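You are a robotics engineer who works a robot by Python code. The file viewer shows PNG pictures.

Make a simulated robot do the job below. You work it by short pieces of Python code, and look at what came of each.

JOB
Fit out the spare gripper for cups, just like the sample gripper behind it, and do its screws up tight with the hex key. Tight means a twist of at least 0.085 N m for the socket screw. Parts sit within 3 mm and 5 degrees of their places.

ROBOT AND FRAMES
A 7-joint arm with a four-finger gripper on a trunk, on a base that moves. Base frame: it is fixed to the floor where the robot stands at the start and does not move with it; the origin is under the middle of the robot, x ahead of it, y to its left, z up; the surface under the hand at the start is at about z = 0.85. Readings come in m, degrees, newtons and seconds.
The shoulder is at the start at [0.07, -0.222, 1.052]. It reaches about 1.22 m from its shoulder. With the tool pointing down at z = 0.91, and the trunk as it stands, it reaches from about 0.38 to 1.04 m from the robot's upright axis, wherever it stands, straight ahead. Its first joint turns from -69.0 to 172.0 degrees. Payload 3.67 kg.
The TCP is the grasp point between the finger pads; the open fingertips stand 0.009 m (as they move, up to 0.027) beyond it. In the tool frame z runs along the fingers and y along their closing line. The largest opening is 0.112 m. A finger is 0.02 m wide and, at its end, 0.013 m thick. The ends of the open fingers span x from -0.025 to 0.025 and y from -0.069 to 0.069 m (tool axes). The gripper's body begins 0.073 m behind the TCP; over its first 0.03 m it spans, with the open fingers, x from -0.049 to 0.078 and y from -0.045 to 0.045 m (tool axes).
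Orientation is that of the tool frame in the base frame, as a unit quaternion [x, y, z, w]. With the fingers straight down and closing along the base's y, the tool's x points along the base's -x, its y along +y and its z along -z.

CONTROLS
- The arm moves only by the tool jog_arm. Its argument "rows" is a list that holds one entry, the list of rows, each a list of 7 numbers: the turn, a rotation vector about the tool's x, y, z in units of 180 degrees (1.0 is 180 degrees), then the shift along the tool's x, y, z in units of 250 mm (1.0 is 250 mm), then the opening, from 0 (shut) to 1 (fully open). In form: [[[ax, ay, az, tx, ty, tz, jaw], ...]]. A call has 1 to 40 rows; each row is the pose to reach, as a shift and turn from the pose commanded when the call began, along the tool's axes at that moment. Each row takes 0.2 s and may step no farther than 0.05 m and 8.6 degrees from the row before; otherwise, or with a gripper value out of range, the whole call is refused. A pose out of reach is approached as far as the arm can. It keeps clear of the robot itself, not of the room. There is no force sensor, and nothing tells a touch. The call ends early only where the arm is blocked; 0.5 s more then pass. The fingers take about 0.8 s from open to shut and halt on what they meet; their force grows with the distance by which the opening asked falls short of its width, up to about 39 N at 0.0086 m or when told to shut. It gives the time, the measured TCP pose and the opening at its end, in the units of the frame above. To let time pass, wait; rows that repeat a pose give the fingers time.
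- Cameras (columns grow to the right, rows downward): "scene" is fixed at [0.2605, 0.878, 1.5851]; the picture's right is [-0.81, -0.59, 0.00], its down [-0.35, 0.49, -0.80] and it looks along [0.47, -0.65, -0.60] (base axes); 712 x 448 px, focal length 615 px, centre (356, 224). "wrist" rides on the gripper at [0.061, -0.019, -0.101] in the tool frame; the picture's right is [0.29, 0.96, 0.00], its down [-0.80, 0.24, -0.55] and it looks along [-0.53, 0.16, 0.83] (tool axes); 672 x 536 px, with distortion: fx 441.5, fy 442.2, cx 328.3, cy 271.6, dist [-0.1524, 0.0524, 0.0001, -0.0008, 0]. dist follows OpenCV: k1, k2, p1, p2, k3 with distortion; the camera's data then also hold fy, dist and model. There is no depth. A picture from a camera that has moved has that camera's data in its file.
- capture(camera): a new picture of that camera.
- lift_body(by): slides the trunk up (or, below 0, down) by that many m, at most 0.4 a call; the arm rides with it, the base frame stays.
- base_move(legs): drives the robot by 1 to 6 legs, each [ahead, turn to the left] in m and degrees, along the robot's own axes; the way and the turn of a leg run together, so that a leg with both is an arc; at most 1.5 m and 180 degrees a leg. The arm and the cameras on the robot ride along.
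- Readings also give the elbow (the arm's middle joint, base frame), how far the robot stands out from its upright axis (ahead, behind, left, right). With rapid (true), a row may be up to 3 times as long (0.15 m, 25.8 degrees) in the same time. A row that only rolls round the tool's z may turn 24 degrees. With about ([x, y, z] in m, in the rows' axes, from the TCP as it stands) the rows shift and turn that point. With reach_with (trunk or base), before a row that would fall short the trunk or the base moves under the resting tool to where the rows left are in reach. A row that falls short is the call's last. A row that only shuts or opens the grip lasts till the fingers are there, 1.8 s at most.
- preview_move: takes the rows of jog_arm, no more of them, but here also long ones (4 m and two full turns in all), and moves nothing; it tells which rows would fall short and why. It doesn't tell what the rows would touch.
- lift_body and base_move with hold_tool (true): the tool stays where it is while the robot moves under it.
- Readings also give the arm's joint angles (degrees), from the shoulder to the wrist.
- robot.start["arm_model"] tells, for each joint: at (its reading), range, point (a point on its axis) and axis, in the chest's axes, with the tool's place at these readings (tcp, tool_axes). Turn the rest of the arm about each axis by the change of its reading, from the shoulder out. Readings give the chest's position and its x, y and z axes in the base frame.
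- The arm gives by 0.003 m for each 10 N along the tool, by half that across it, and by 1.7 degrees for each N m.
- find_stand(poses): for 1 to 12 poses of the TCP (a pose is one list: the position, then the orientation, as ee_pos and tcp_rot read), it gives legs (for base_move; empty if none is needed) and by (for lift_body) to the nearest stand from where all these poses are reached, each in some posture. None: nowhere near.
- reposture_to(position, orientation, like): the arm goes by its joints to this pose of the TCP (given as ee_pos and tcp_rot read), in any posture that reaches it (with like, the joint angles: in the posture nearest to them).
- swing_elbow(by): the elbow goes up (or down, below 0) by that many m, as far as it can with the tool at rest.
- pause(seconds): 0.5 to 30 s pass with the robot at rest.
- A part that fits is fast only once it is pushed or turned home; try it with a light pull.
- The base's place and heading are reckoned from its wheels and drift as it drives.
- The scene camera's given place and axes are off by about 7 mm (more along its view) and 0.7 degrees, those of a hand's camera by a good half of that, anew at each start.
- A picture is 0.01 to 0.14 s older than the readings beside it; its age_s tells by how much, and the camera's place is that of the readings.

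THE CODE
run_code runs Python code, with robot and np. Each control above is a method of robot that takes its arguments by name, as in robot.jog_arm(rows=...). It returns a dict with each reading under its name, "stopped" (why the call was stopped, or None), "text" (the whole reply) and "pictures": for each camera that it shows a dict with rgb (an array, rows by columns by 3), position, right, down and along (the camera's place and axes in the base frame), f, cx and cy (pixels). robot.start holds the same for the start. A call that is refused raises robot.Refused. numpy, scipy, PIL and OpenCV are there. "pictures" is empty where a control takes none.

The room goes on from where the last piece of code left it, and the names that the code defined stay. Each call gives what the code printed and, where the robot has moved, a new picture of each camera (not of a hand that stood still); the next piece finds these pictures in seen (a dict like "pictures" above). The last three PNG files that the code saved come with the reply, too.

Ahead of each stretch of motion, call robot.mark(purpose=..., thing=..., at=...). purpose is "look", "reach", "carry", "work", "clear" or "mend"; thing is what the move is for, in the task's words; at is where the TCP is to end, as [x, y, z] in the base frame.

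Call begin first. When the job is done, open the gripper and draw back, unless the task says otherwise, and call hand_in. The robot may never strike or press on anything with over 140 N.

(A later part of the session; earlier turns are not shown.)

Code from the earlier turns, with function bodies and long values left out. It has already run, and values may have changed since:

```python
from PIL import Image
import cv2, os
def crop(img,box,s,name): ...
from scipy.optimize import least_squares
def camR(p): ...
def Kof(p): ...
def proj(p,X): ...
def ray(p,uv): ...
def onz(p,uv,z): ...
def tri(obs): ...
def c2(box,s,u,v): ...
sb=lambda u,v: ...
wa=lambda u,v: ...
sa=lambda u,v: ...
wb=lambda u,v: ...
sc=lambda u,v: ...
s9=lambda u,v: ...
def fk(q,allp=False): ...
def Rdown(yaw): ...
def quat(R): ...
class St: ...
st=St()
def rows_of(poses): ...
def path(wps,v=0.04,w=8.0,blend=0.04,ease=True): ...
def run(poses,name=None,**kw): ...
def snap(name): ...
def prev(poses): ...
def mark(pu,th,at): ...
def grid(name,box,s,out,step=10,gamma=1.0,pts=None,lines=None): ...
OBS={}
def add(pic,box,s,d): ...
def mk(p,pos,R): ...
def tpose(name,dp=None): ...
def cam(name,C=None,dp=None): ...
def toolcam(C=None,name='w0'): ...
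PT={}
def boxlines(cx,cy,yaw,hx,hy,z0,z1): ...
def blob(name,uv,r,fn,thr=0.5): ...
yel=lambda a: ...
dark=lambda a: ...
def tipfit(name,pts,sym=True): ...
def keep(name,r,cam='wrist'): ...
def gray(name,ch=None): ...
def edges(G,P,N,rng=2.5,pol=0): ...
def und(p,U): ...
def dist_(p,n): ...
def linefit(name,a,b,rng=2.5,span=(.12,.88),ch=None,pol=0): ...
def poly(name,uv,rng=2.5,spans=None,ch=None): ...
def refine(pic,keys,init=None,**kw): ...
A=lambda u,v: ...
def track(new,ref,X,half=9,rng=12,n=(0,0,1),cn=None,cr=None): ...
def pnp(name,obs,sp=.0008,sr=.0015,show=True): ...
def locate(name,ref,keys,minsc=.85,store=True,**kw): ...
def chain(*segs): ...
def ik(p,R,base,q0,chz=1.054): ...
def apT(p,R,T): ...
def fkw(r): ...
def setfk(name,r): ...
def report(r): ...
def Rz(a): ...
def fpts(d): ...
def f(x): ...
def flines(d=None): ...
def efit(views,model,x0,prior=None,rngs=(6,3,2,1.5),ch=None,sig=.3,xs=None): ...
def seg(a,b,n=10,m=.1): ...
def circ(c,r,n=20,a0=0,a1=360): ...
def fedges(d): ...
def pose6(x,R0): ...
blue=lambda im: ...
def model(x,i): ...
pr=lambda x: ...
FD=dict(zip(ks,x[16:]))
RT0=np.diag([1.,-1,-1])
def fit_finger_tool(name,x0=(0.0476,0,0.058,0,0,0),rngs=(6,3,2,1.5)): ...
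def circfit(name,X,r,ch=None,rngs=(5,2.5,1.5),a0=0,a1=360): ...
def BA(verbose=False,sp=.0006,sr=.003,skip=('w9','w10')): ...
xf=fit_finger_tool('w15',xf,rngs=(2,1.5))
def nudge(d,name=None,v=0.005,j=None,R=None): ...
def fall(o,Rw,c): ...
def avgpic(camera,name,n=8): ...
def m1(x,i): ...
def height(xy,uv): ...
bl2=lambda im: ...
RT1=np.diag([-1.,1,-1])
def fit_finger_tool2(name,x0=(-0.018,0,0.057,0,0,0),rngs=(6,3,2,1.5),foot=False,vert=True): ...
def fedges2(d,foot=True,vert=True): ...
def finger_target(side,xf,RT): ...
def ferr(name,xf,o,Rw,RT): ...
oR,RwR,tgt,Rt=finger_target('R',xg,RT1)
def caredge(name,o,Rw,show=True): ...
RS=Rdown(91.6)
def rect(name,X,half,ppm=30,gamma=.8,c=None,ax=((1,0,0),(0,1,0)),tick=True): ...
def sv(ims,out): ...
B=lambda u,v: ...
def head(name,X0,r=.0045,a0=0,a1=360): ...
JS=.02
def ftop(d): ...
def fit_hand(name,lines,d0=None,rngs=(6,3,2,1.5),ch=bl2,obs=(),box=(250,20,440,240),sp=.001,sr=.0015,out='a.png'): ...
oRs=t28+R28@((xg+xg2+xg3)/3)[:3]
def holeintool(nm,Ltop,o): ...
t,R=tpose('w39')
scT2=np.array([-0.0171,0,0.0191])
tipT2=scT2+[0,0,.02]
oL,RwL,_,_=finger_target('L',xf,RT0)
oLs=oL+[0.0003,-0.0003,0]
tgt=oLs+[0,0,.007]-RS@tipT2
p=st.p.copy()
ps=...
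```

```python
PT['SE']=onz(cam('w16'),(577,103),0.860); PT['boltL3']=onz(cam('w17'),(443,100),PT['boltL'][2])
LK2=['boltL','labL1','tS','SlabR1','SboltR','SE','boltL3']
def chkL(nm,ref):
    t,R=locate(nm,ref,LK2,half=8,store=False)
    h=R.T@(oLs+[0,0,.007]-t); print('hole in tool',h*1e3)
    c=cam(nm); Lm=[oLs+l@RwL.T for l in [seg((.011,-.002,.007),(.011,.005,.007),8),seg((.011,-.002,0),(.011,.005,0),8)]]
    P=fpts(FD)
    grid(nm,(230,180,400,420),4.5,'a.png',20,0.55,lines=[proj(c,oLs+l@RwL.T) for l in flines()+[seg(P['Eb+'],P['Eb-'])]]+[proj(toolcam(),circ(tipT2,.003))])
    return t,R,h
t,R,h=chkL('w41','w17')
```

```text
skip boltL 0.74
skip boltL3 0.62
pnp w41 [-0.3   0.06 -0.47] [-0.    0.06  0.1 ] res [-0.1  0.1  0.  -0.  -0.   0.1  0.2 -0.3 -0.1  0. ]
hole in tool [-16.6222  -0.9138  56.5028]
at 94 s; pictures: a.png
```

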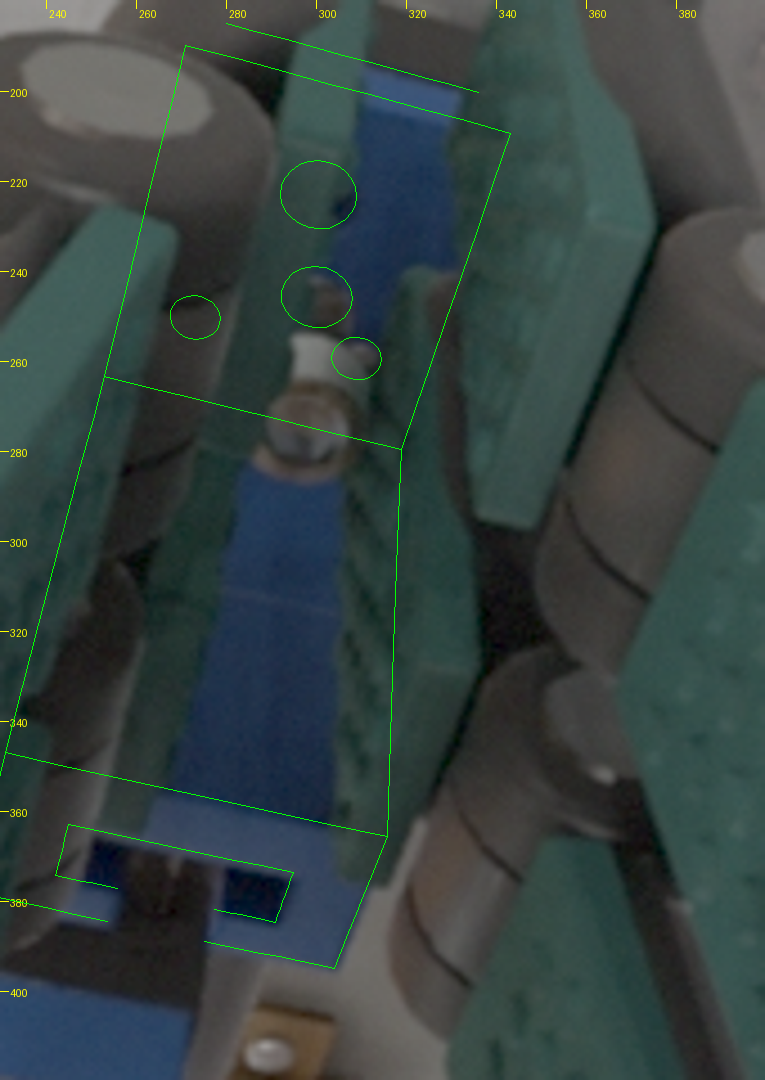

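```python
r=nudge([-0.9,0.4,-15.3],'42',v=0.008)
t,R,h=chkL('w42','w41')
```

```text
t 94.7 stop None cmd [0.6093 0.3171 1.004 ] ee-cmd [ 1.7 -0.9  2.5] fk-cmd [ 0.8 -0.8  1.4] rot [-0.12  0.05  0.01] fkrot [-0.09  0.15  0.08] gap 0.0097 
   q [102.9, 33.3, 83.6, 125.7, 99.3, 84.5, -0.5] chest [0.0772, 0.3147, 1.1705] elbow [0.5898, -0.1631, 1.2682] [220.0, -170.0]
pnp w42 [ 0.08  0.25 -0.08] [ 0.02 -0.04 -0.  ] res [ 0.1 -0.   0.1 -0.1  0.   0.   0.  -0.  -0.1  0.1  0.2 -0.2 -0.3  0.2]
hole in tool [-16.9379   0.0891  41.1514]
at 95 s; pictures: scene, wrist, a.png
```

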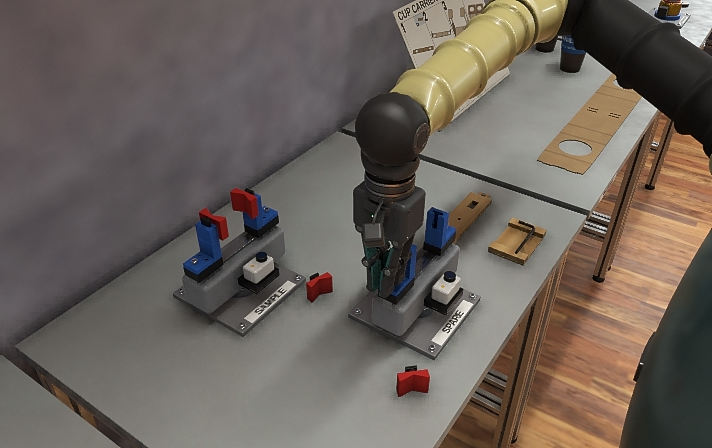

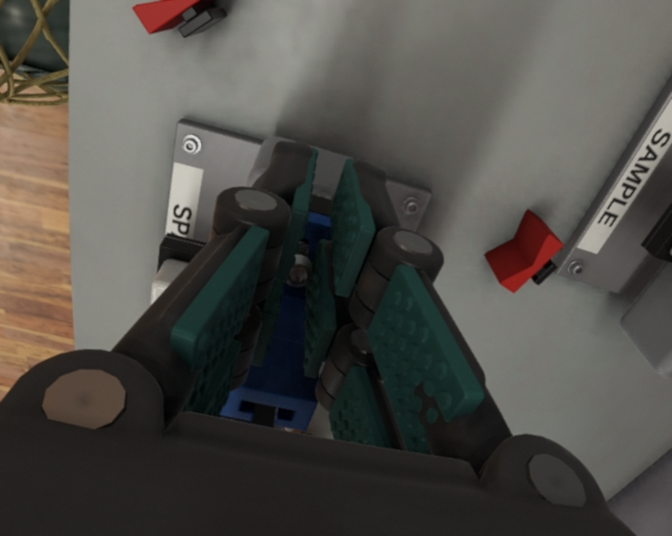

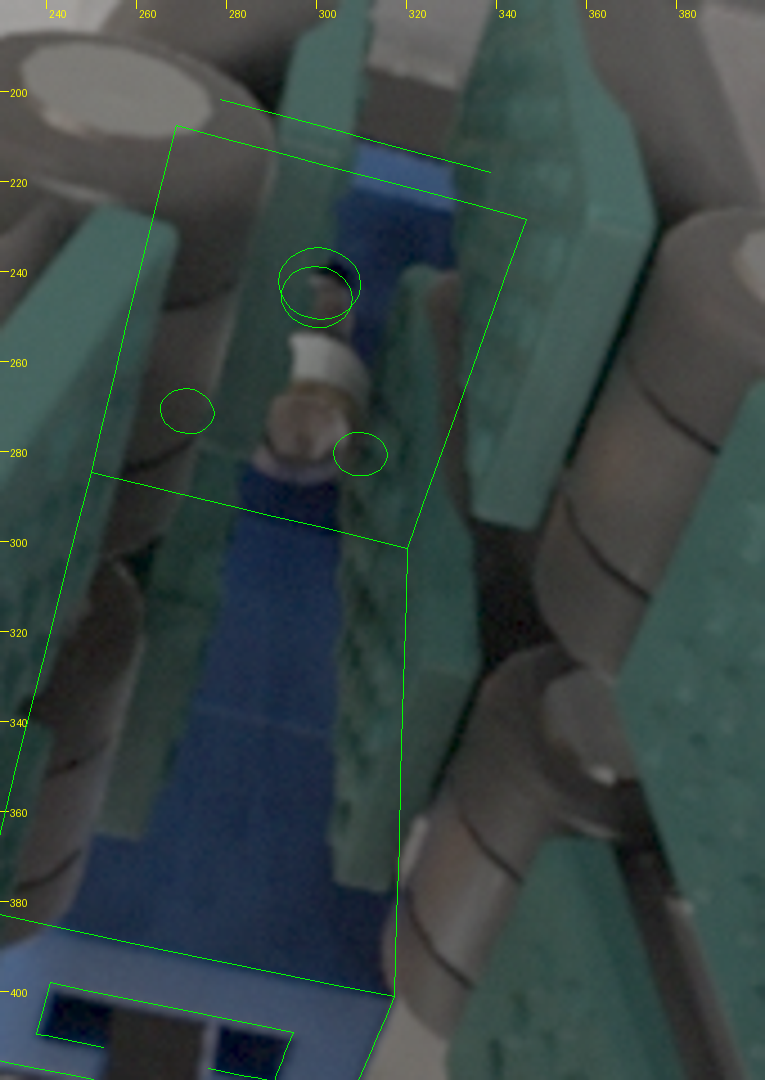

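```python
p=st.p.copy()
r=run([(p+[0,0,-z*1e-3],RS,JS) for z in(2,5,8,11.5)],'43')
t,R,h=chkL('w43','w42')
```

```text
t 95.8 stop None cmd [0.6093 0.3171 0.9925] ee-cmd [ 1.8 -1.3  2.5] fk-cmd [ 1.2 -1.3  1.7] rot [-0.28  0.21  0.01] fkrot [-0.14  0.22  0.04] gap 0.0097 
   q [102.3, 33.3, 82.8, 125.8, 98.3, 83.9, -0.4] chest [0.0772, 0.3149, 1.1705] elbow [0.5909, -0.1628, 1.2625] [170.0, -170.0]
pnp w43 [0.17 0.24 0.3 ] [0.   0.   0.03] res [ 0.1  0.  -0.   0.  -0.1  0.   0.1  0.1 -0.  -0.1  0.   0.   0.  -0. ]
hole in tool [-16.3852  -0.3081  30.368 ]
at 96 s; pictures: scene, wrist, a.png
```

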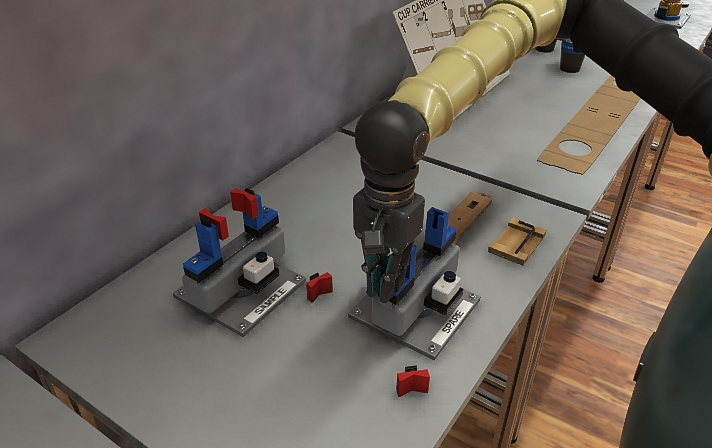

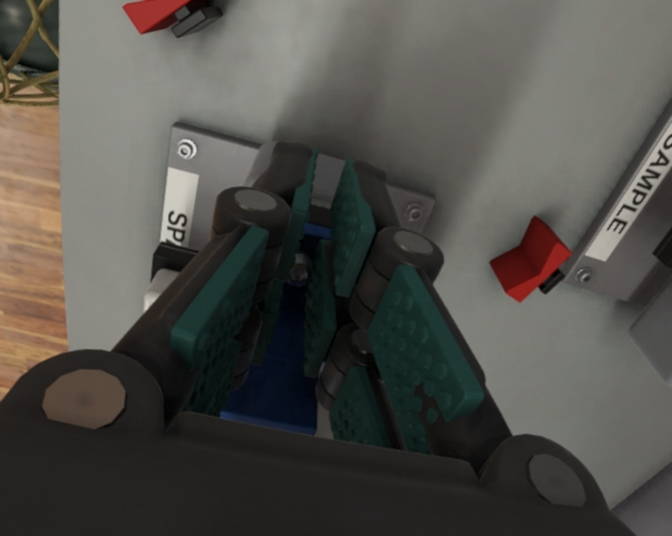

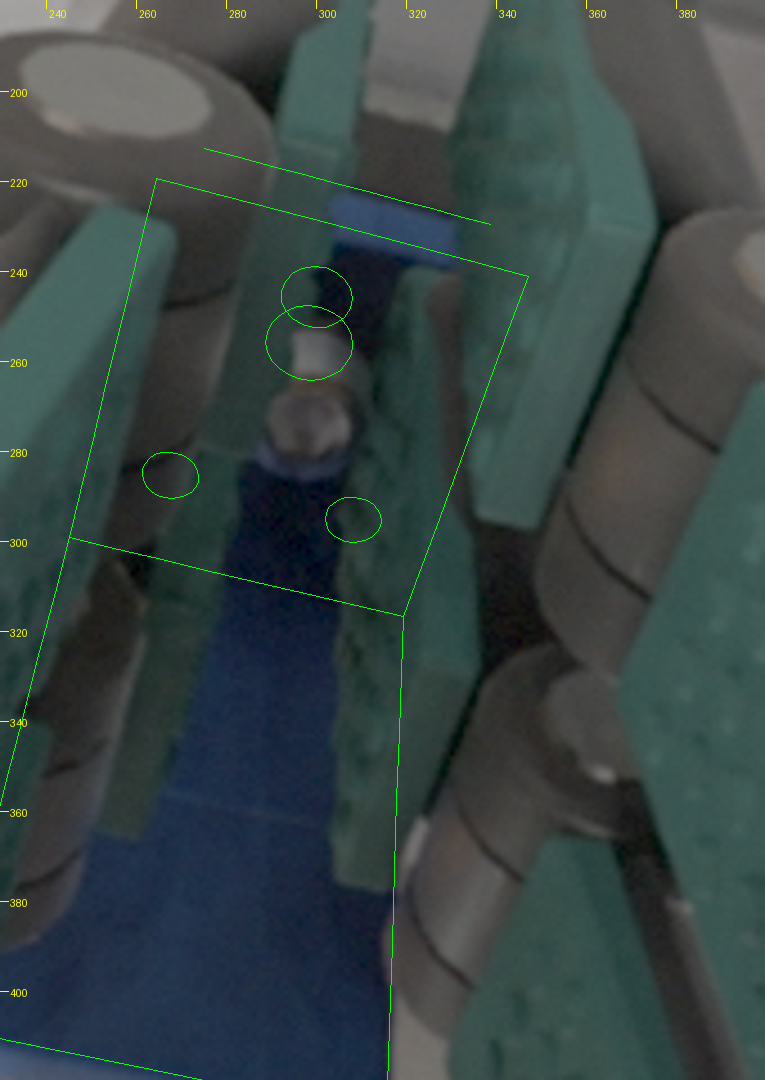

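```python
PD=dict(W=.021,te=.014,tc=.006,H=.03,fl=.002,an=.0045,ah=.0095,hw=.0083,nw=.0035,Ht=.03,Hb=0.)
def ppts(d):
    P={'Vt':(-d['tc'],0,d['H']),'Vb':(-d['tc'],0,0)}
    for s,n in((1,'+'),(-1,'-')):
        for z,zn in((d['H'],'t'),(0,'b')):
            P.update({'B'+zn+n:(0,s*d['W'],z),'F'+zn+n:(-d['te'],s*d['W'],z),'G'+zn+n:(-d['te'],s*(d['W']-d['fl']),z)})
        for z,zn in((d['Ht'],'t'),(d['Hb'],'b')):
            P.update({'O'+zn+n:(d['ah'],s*d['hw'],z),'I'+zn+n:(d['an'],s*d['hw'],z),'N'+zn+n:(d['an'],s*d['nw'],z),'M'+zn+n:(0,s*d['nw'],z)})
    return {k:np.array(v) for k,v in P.items()}
for nm,box,s_,us in(('w6',(510,120),8,[(436,352),(556,876),(390,776)]),('w16',(445,80),7,[(601,271),(274,657),(570,455)])):
    print([onz(cam(nm),c2(box,s_,*u),.88) for u in us])
```

```text
[array([0.5179, 0.3458, 0.88  ]), array([0.5492, 0.3783, 0.88  ]), array([0.5465, 0.3609, 0.88  ])]
[array([0.7746, 0.3047, 0.88  ]), array([0.7634, 0.2616, 0.88  ]), array([0.7807, 0.2888, 0.88  ])]
at 96 s; pictures: none, as the robot has not moved
```

```python
oa={k:c2((510,120),8,*v) for k,v in {'Bt-':(436,352),'Ft-':(625,270),'Gt-':(634,312),'Vt':(572,598),'Gt+':(722,770),'Ft+':(731,803),'Bt+':(556,877),'Bb-':(221,192),'Fb-':(385,116),'Ot-':(338,580),'It-':(408,553),'It+':(447,757),'Ot+':(390,777),'Ob-':(146,405),'Ib-':(198,379),'Ob+':(196,580),'Nt-':(425,607),'Mt-':(480,587),'Mt+':(495,677),'Nt+':(452,694)}.items()}
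ob={k:c2((445,80),7,*v) for k,v in {'Bt+':(603,271),'Ft+':(497,185),'Vt':(385,440),'Ft-':(170,575),'Bt-':(274,659),'Fb+':(360,99),'Vb':(272,332),'Fb-':(72,457),'Ot+':(571,455),'Ot-':(445,599),'It+':(543,432),'It-':(415,572)}.items()}
sa_={k:c2((340,170),5,*v) for k,v in {'Bt+':(286,1017),'Bt-':(438,996),'Fb+':(296,1135),'Fb-':(441,1112),'Vb':(362,1101)}.items()}
sb_={k:c2((160,170),6,*v) for k,v in {'Bt+':(878,680),'Bt-':(1008,612),'Ft-':(1033,630),'Fb+':(909,797),'Fb-':(1038,730),'Vb':(958,748)}.items()}
ks=list(PD)
def f(x):
    P=ppts(dict(zip(ks,x[8:]))); out=[]
    for y,nm,o_ in((x[:4],'w6',oa),(x[4:8],'w16',ob),(x[:4],'s0',sa_),(x[4:8],'s0',sb_)):
        out+=[(proj(cam(nm),y[:3]+Rz(y[3])@P[k])[0]-u)/.4 for k,u in o_.items()]
    return np.r_[np.concatenate(out),(x[[2,6]]-.8503)/.0007]
s=least_squares(f,np.r_[.5335,.362,.85,-44,.769,.283,.85,-14.6,list(PD.values())],x_scale=1e-3,loss='soft_l1'); print(s.x[:8],{k:round(float(v*1e3),2) for k,v in zip(ks,s.x[8:])},np.sqrt(np.mean(s.fun**2)))
PD=dict(zip(ks,s.x[8:])); PA=s.x[:4].copy(); PB=s.x[4:8].copy()
def plines(d):
    P=ppts(d); E=[]
    for z in 'tb': E+=[('B'+z+'+','B'+z+'-'),('O'+z+'+','O'+z+'-')]+[(a+z+n,b+z+n) for n in '+-' for a,b in('BF','FG','OI','IN','NM')]+[('G'+z+n,'V'+z) for n in '+-']
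    E+=[(a+'t'+n,a+'b'+n) for n in '+-' for a in 'BFO']
    return [seg(P[a],P[b],4,0) for a,b in E]
grid('w8',(545,155,672,300),6,'a.png',20,0.7,lines=[proj(cam('w8'),PA[:3]+l@Rz(PA[3]).T) for l in plines(PD)])
grid('w43',(475,200,600,320),7,'b.png',20,0.7,lines=[proj(cam('w43'),PB[:3]+l@Rz(PB[3]).T) for l in plines(PD)])
# the sample's pads: height of seat
oS=np.r_[PT['Sscr'][:2],oL[2]]; oS2=oS+(oR-oL)
Ls=[]
for o_,yw in((oS,91.6),(oS2,271.6)):
    Ls+=[proj(cam('s20'),o_+(l+[-.041,0,.036])@Rz(yw).T) for l in plines(PD)]+[proj(cam('s20'),o_+l@Rz(yw).T) for l in flines()[:9]]
grid('s20',(175,180,285,285),10,'c.png',10,0.7,lines=Ls)
```

```text
[  0.5326   0.3581   0.8499 -43.9814   0.7664   0.2839   0.8501 -14.8076] {'W': 21.89, 'te': 13.47, 'tc': 5.44, 'H': 35.51, 'fl': 3.0, 'an': 5.05, 'ah': 9.7, 'hw': 8.32, 'nw': 3.72, 'Ht': 35.17, 'Hb': 0.23} 1.161874234782559
at 96 s; pictures: a.png, b.png, c.png
```

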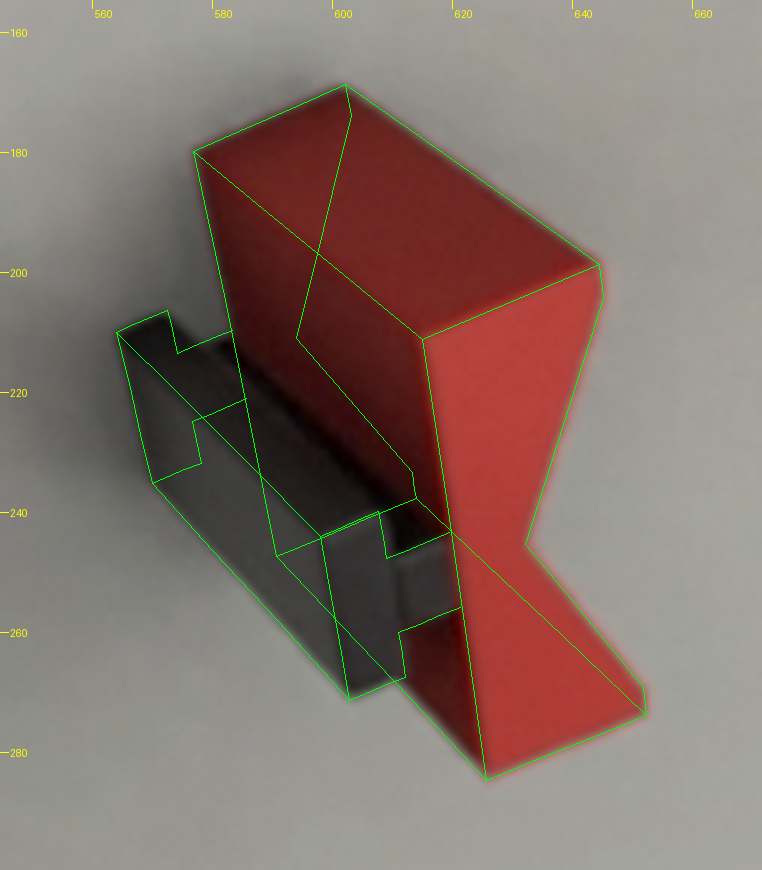

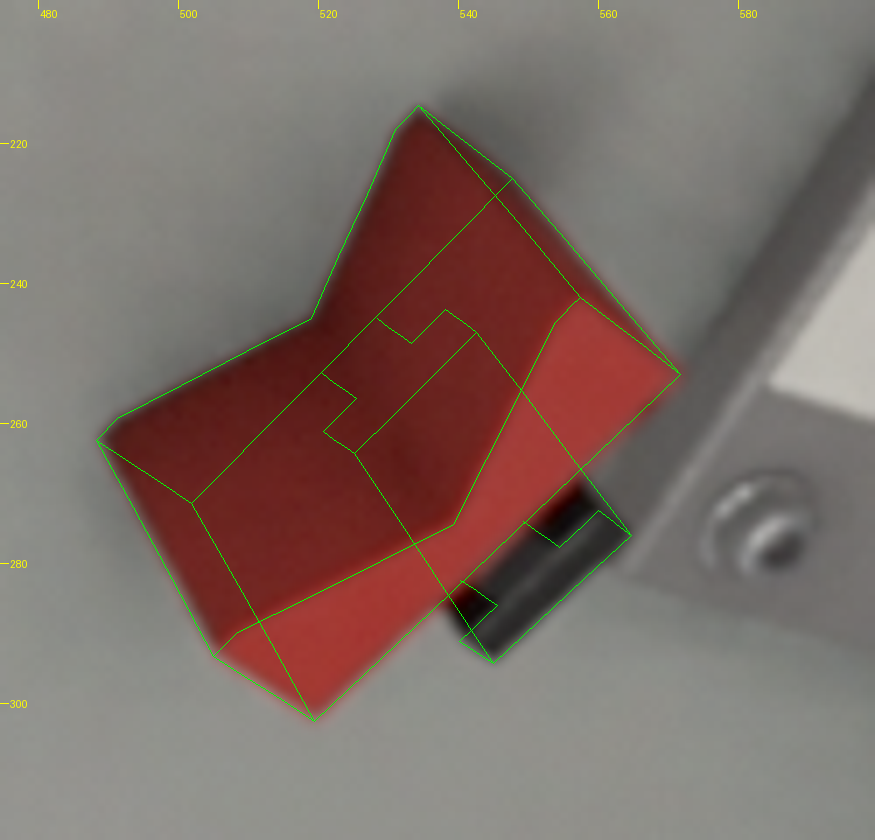

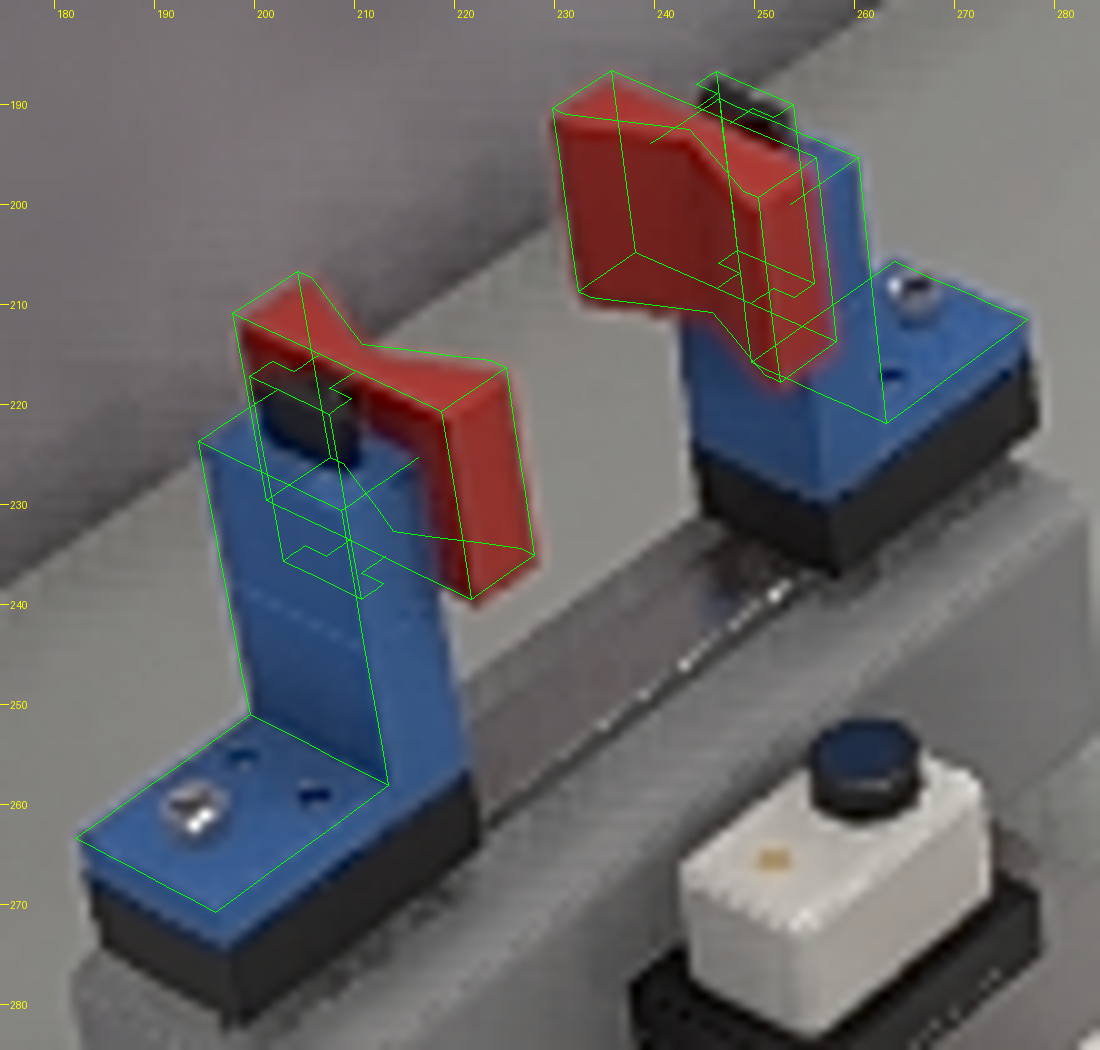

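```python
def toolbox(nm,x0,x1,y0,y1,z0,z1):
    t,R=tpose('w'+nm); Ls=boxlines((x0+x1)/2,(y0+y1)/2,0,(x1-x0)/2,(y1-y0)/2,z0,z1)
    return [proj(cam('s'+nm),t+l@R.T) for l in Ls]
ims=[]
for nm in('23','11','41'):
    t,R=tpose('w'+nm); u=proj(cam('s'+nm),t+R@[.02,0,-.08])[0].astype(int)
    grid('s'+nm,(u[0]-75,u[1]-85,u[0]+75,u[1]+85),4,'t.png',0,0.6,lines=toolbox(nm,.05,.10,-.04,.01,-.14,-.09)+toolbox(nm,-.049,.049,-.045,.045,-.15,-.073)); ims.append(np.array(Image.open('t.png')))
os.remove('t.png'); sv(ims,'a.png')
```

```text
at 96 s; pictures: a.png
```

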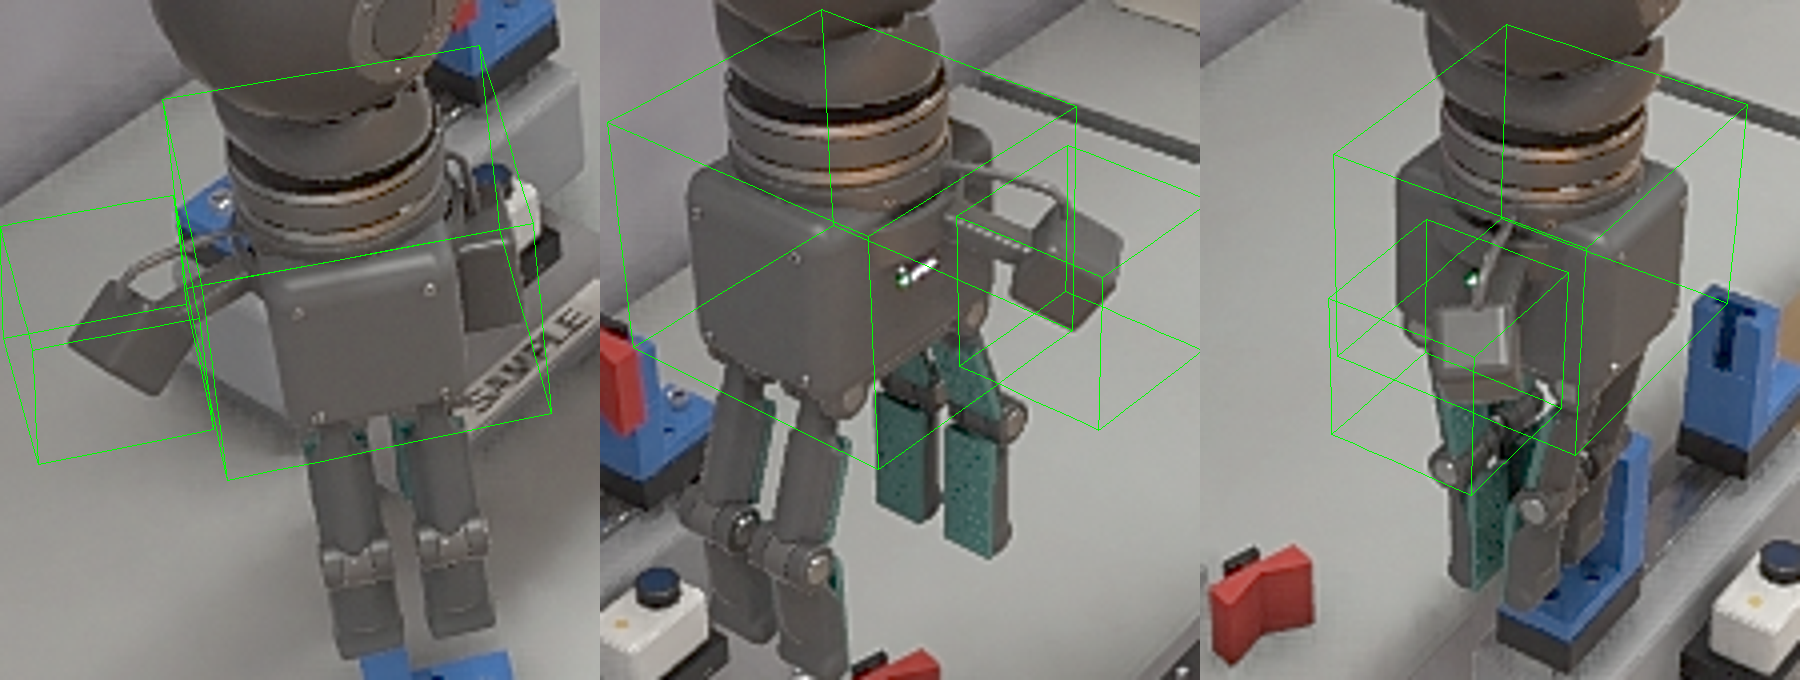

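```python
p=st.p+[0,0,0.0005]
mark('clear','screw',p+[0,0.01,0.035])
r=run(chain([(p,RS,.17)],lambda:path([(p+[0,0.002,0.018],RS,.2),(p+[-0.002,0.018,0.036],RS,.25)],v=.022,ease=False)),'44')
Ra=Rdown(PA[3]+180); tpa=PA[:3]+Rz(PA[3])@[-0.007,0,0]-0.015*Ra[:,0]
mark('reach','red pad',(tpa[0],tpa[1],0.888))
r=run(path([((0.56,0.37,1.02),Rdown(120),.5),((tpa[0],tpa[1]+0.003,0.97),Ra,.56),((tpa[0],tpa[1],0.932),Ra,.56)],v=.035),'45')
grid('w45',(230,60,450,260),5,'a.png',20,0.6,lines=[proj(cam('w45'),PA[:3]+l@Rz(PA[3]).T) for l in plines(PD)])
grid('s45',(368,240,428,315),12,'b.png',10,0.7)
```

```text
t 97.1 stop None cmd [0.6073 0.3351 1.029 ] ee-cmd [ 1.2 -2.2  2. ] fk-cmd [ 1.1 -1.5  1.1] rot [-0.04  0.29  0.01] fkrot [-0.13  0.22 -0.01] gap 0.028 
   q [104.2, 31.3, 85.4, 124.4, 101.8, 85.7, 0.4] chest [0.077, 0.3148, 1.1704] elbow [0.5963, -0.1468, 1.28] [220.0, -170.0]
t 99.4 stop None cmd [0.5383 0.3525 0.932 ] ee-cmd [ 0.4 -1.6  0.5] fk-cmd [-0.3 -1.6 -0.1] rot [0.19 0.11 0.28] fkrot [0.12 0.18 0.39] gap 0.0624 
   q [96.2, 28.1, 81.9, 132.2, 90.7, 82.4, -32.9] chest [0.0776, 0.314, 1.169] elbow [0.6205, -0.1214, 1.2177] [200.0, -140.0]
at 99 s; pictures: scene, wrist, a.png, b.png
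```

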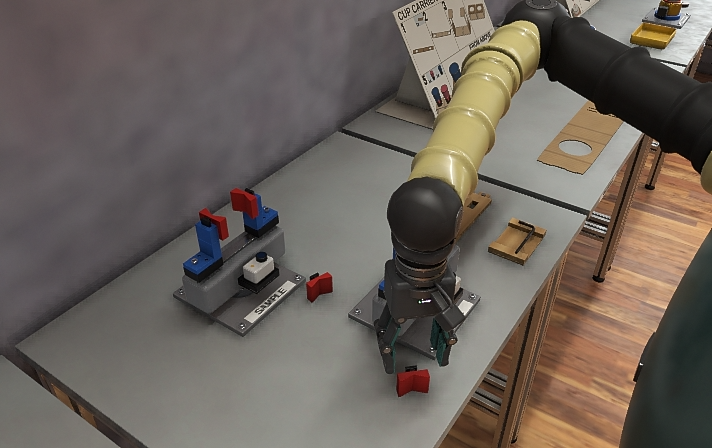

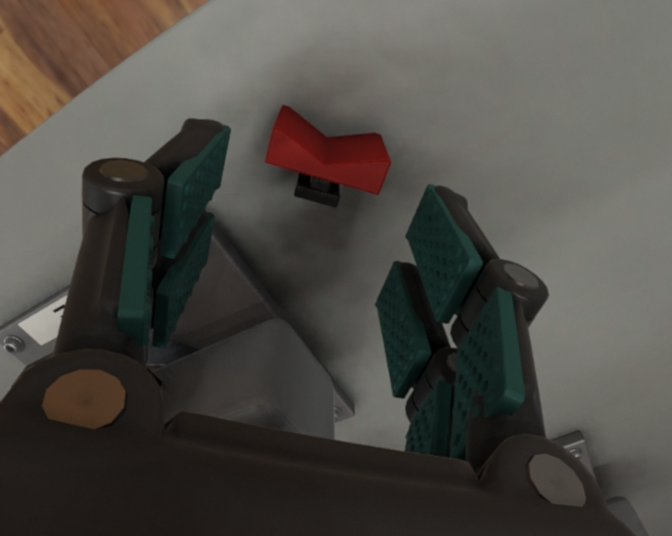

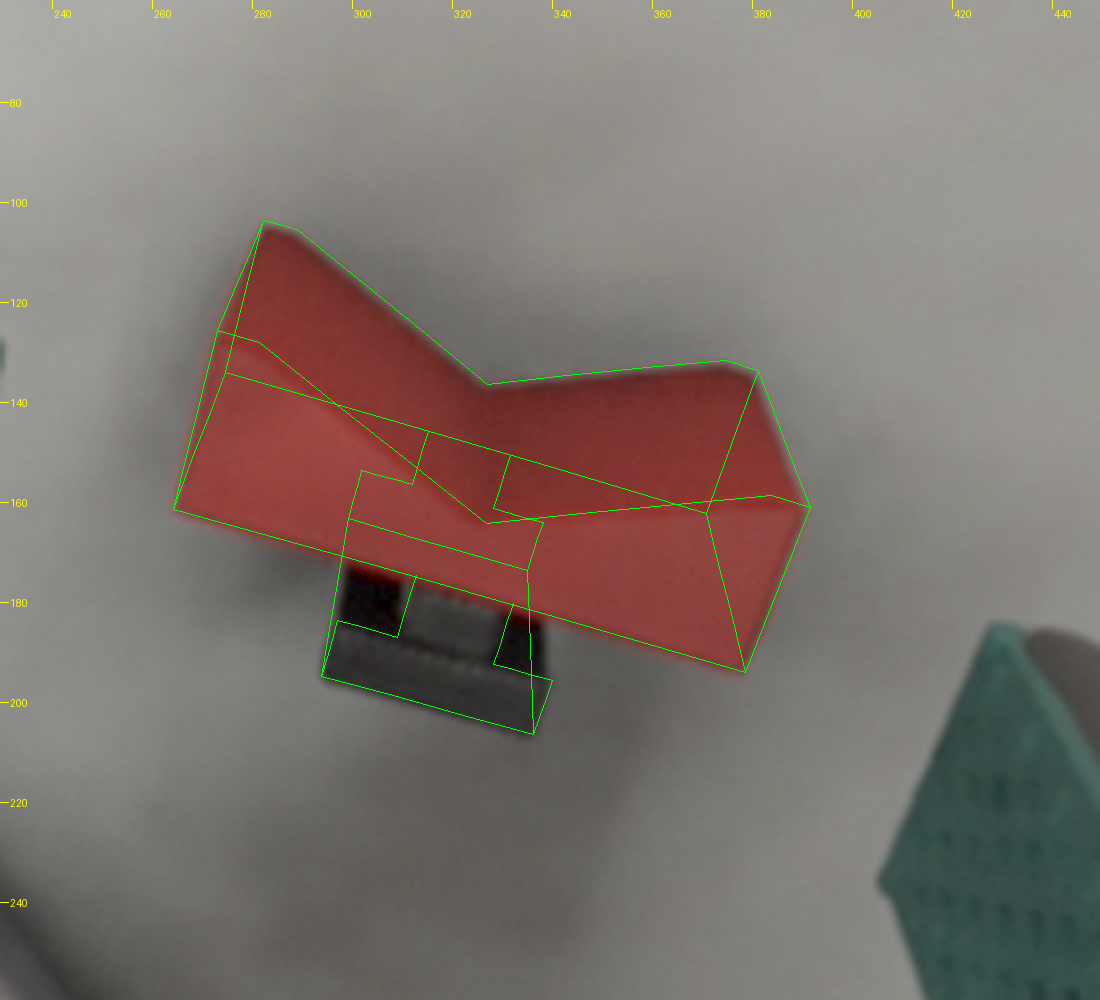

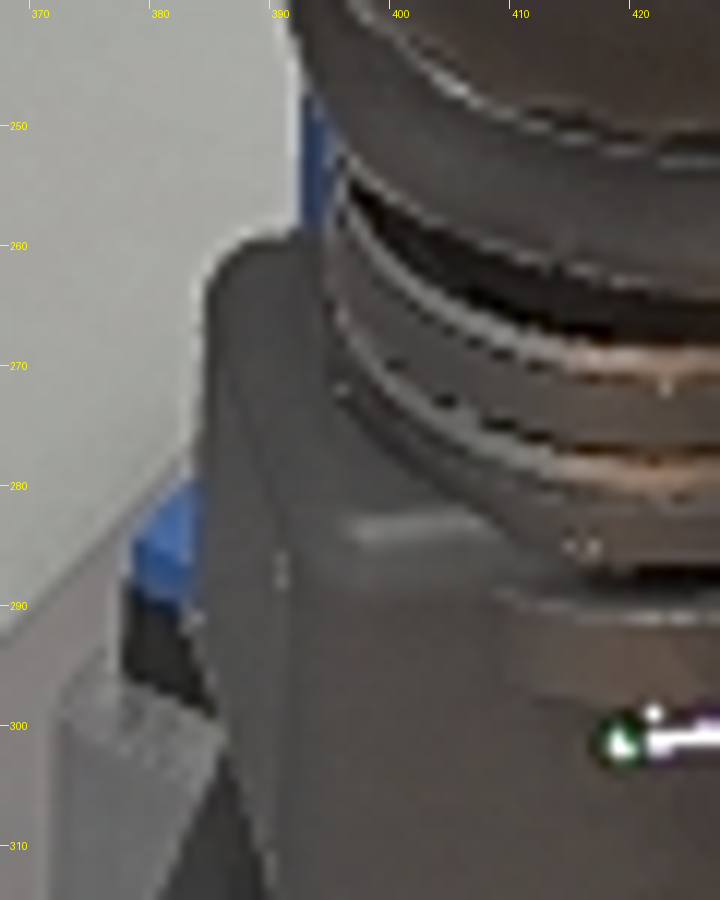

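```python
r=run(path([(np.r_[tpa[:2]+[0.0003,0.001],0.888],Rdown(PA[3]+179.7),.48)],v=0.018),'46')
red=lambda im:im[...,1]*1.0+im[...,0]*.35
def pedgesV(d):
    P=ppts(d); E=[('Bt+','Mt+',8),('Bt-','Mt-',8),('Bt+','Ft+',6),('Bt-','Ft-',6),('Gb+','Vb',10),('Gb-','Vb',10),('Ot+','Ot-',10),('Ot+','It+',3),('Ot-','It-',3),('Ft+','Fb+',6),('Ft-','Fb-',6)]
    return [seg(P[a],P[b],n) for a,b,n in E]
def fit_pad(name,RT,edg,x0,rngs=(6,3,2,1.5),st_=.002,out='a.png'):
    L0=edg(PD); m=lambda x,i:[x[:3]+l@pose6(x,RT).T for l in L0]
    x,e=efit([(toolcam(),name)],m,x0,lambda x:(x[3:6]-np.r_[x0[3:5],0])/np.array([st_,st_,.05]),rngs=rngs,ch=red,xs=1e-3)
    print('pad in tool',(x[:3]*1e3).round(2),np.degrees(x[3:]).round(2),'err',round(e,2))
    grid(name,(220,90,440,290),5,out,20,0.6,lines=[proj(toolcam(),l) for l in m(x,0)]); return x
t,R=tpose('w46'); x0=np.r_[R.T@(PA[:3]-t),0,0,0]; print(x0)
xp=fit_pad('w46',RT1,pedgesV,x0)
```

```text
t 101.4 stop None cmd [0.5386 0.3535 0.888 ] ee-cmd [ 1.2 -1.9  2. ] fk-cmd [ 0.3 -2.1  1.1] rot [0.06 0.41 0.22] fkrot [0.04 0.16 0.26] gap 0.0539 
   q [92.8, 27.7, 78.5, 131.4, 85.2, 80.7, -32.3] chest [0.0761, 0.3146, 1.1747] elbow [0.6206, -0.1155, 1.1897] [200.0, -140.0]
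[0.0091 0.0004 0.0392 0.     0.     0.    ]
pad in tool [ 9.65  0.21 38.28] [0.07 0.16 0.18] err 0.1
at 101 s; pictures: scene, wrist, a.png
```

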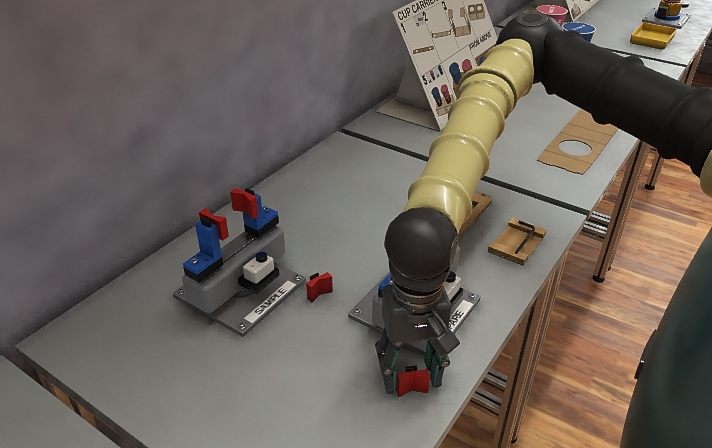

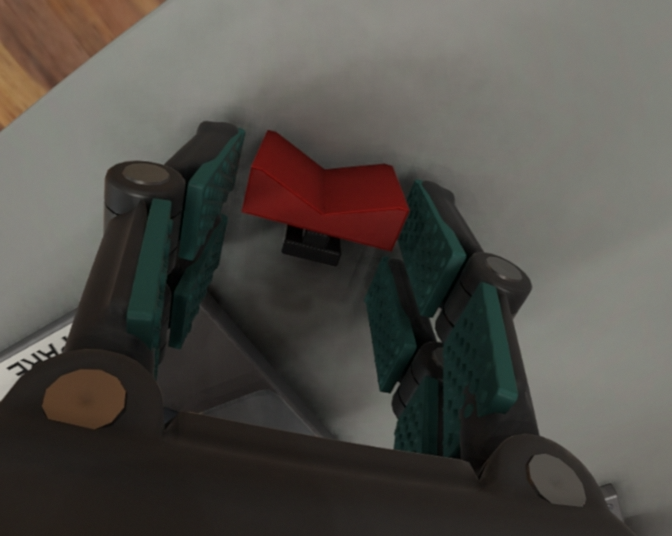

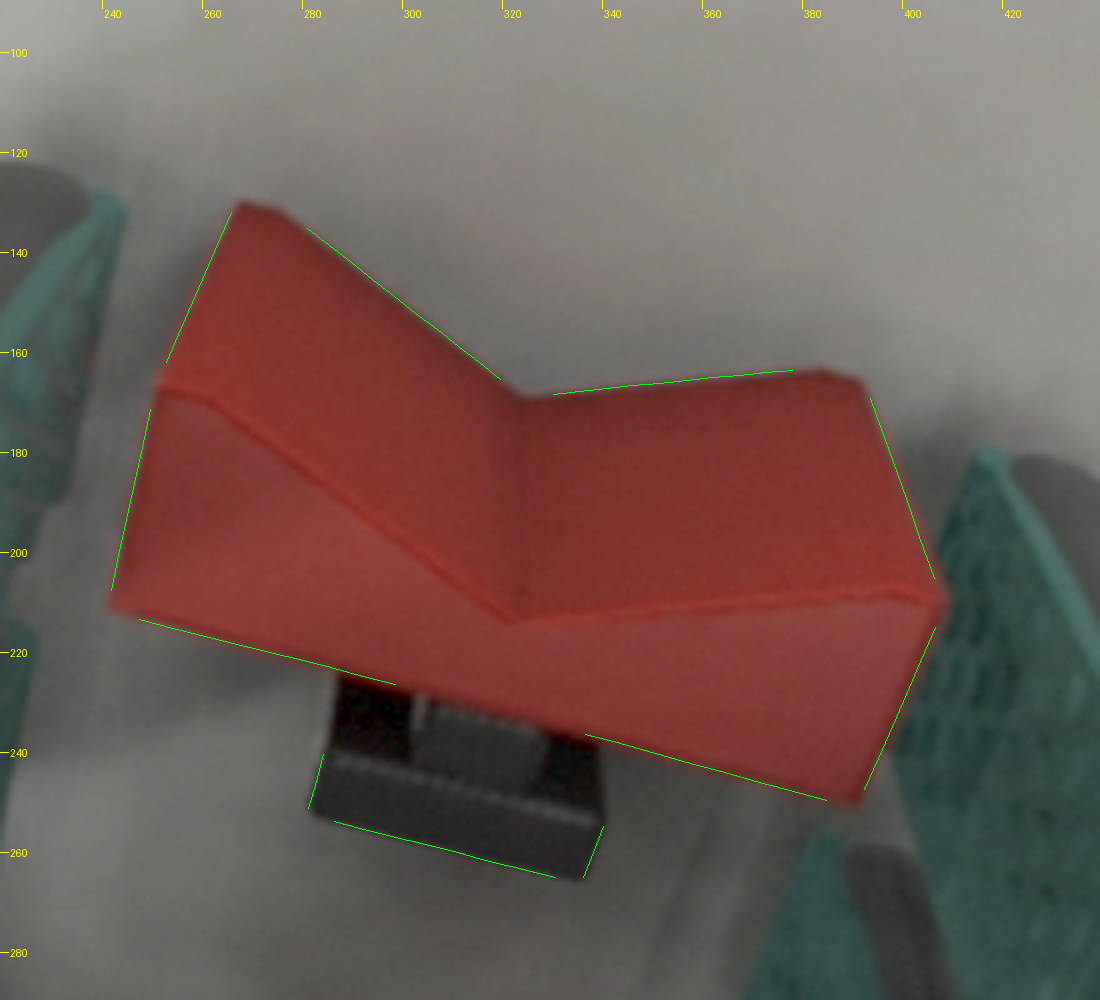

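```python
JP_=.30
r=run([(st.p,st.R,JP_)],'47')
xp=fit_pad('w47',RT1,pedgesV,xp*[1,0,1,1,1,1],rngs=(3,2,1.5),out='b.png')
assert 0.041<r['finger_gap']<0.046
def pad_target(o,Rw,xp,RT):
    op=o+Rw@np.array([-0.0414,0,0.034]); Rt=Rw@pose6(xp*[1,1,1,0,0,1],RT).T; return op,op-Rt@xp[:3],Rt
opR,tgt,Rt=pad_target(oRs,RwR,xp,RT1); print(opR,tgt)
mark('carry','red pad',tgt)
p=st.p.copy()
r=run(path([(p+[-0.003,0.003,0.12],st.R,JP_),((0.545,0.29,1.085),Rdown(112),JP_),(tgt+[-0.008,0.008,0.052],Rt,JP_),(tgt+[0,0,0.032],Rt,JP_)],v=.035),'48')
grid('w48',(220,60,440,300),4.5,'a.png',20,0.6,lines=[proj(cam('w48'),oRs+l@RwR.T) for l in flines()[:16]])
```

```text
t 101.9 stop None cmd [0.5386 0.3535 0.888 ] ee-cmd [ 1.4 -2.   2.1] fk-cmd [ 0.7 -2.4  1.1] rot [0.17 0.37 0.22] fkrot [0.14 0.18 0.16] gap 0.0444 
   q [92.8, 27.8, 78.5, 131.4, 85.2, 80.6, -32.3] chest [0.0761, 0.3146, 1.1747] elbow [0.622, -0.1178, 1.1873] [200.0, -140.0]
pad in tool [ 9.65 -0.12 38.25] [-0.04  0.04 -0.03] err 0.12
[0.6132 0.1768 0.9912] [0.6136 0.1672 1.0295]
t 105.5 stop None cmd [0.6136 0.1672 1.0615] ee-cmd [0.3 1.3 2.3] fk-cmd [1.7 0.6 0.3] rot [0.12 0.29 0.03] fkrot [ 0.08  0.26 -0.  ] gap 0.0444 
   q [107.2, 51.8, 85.6, 129.7, 104.2, 90.3, -14.2] chest [0.0784, 0.3145, 1.171] elbow [0.4805, -0.2924, 1.2712] [190.0, -160.0]
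at 105 s; pictures: scene, wrist, b.png, a.png
```

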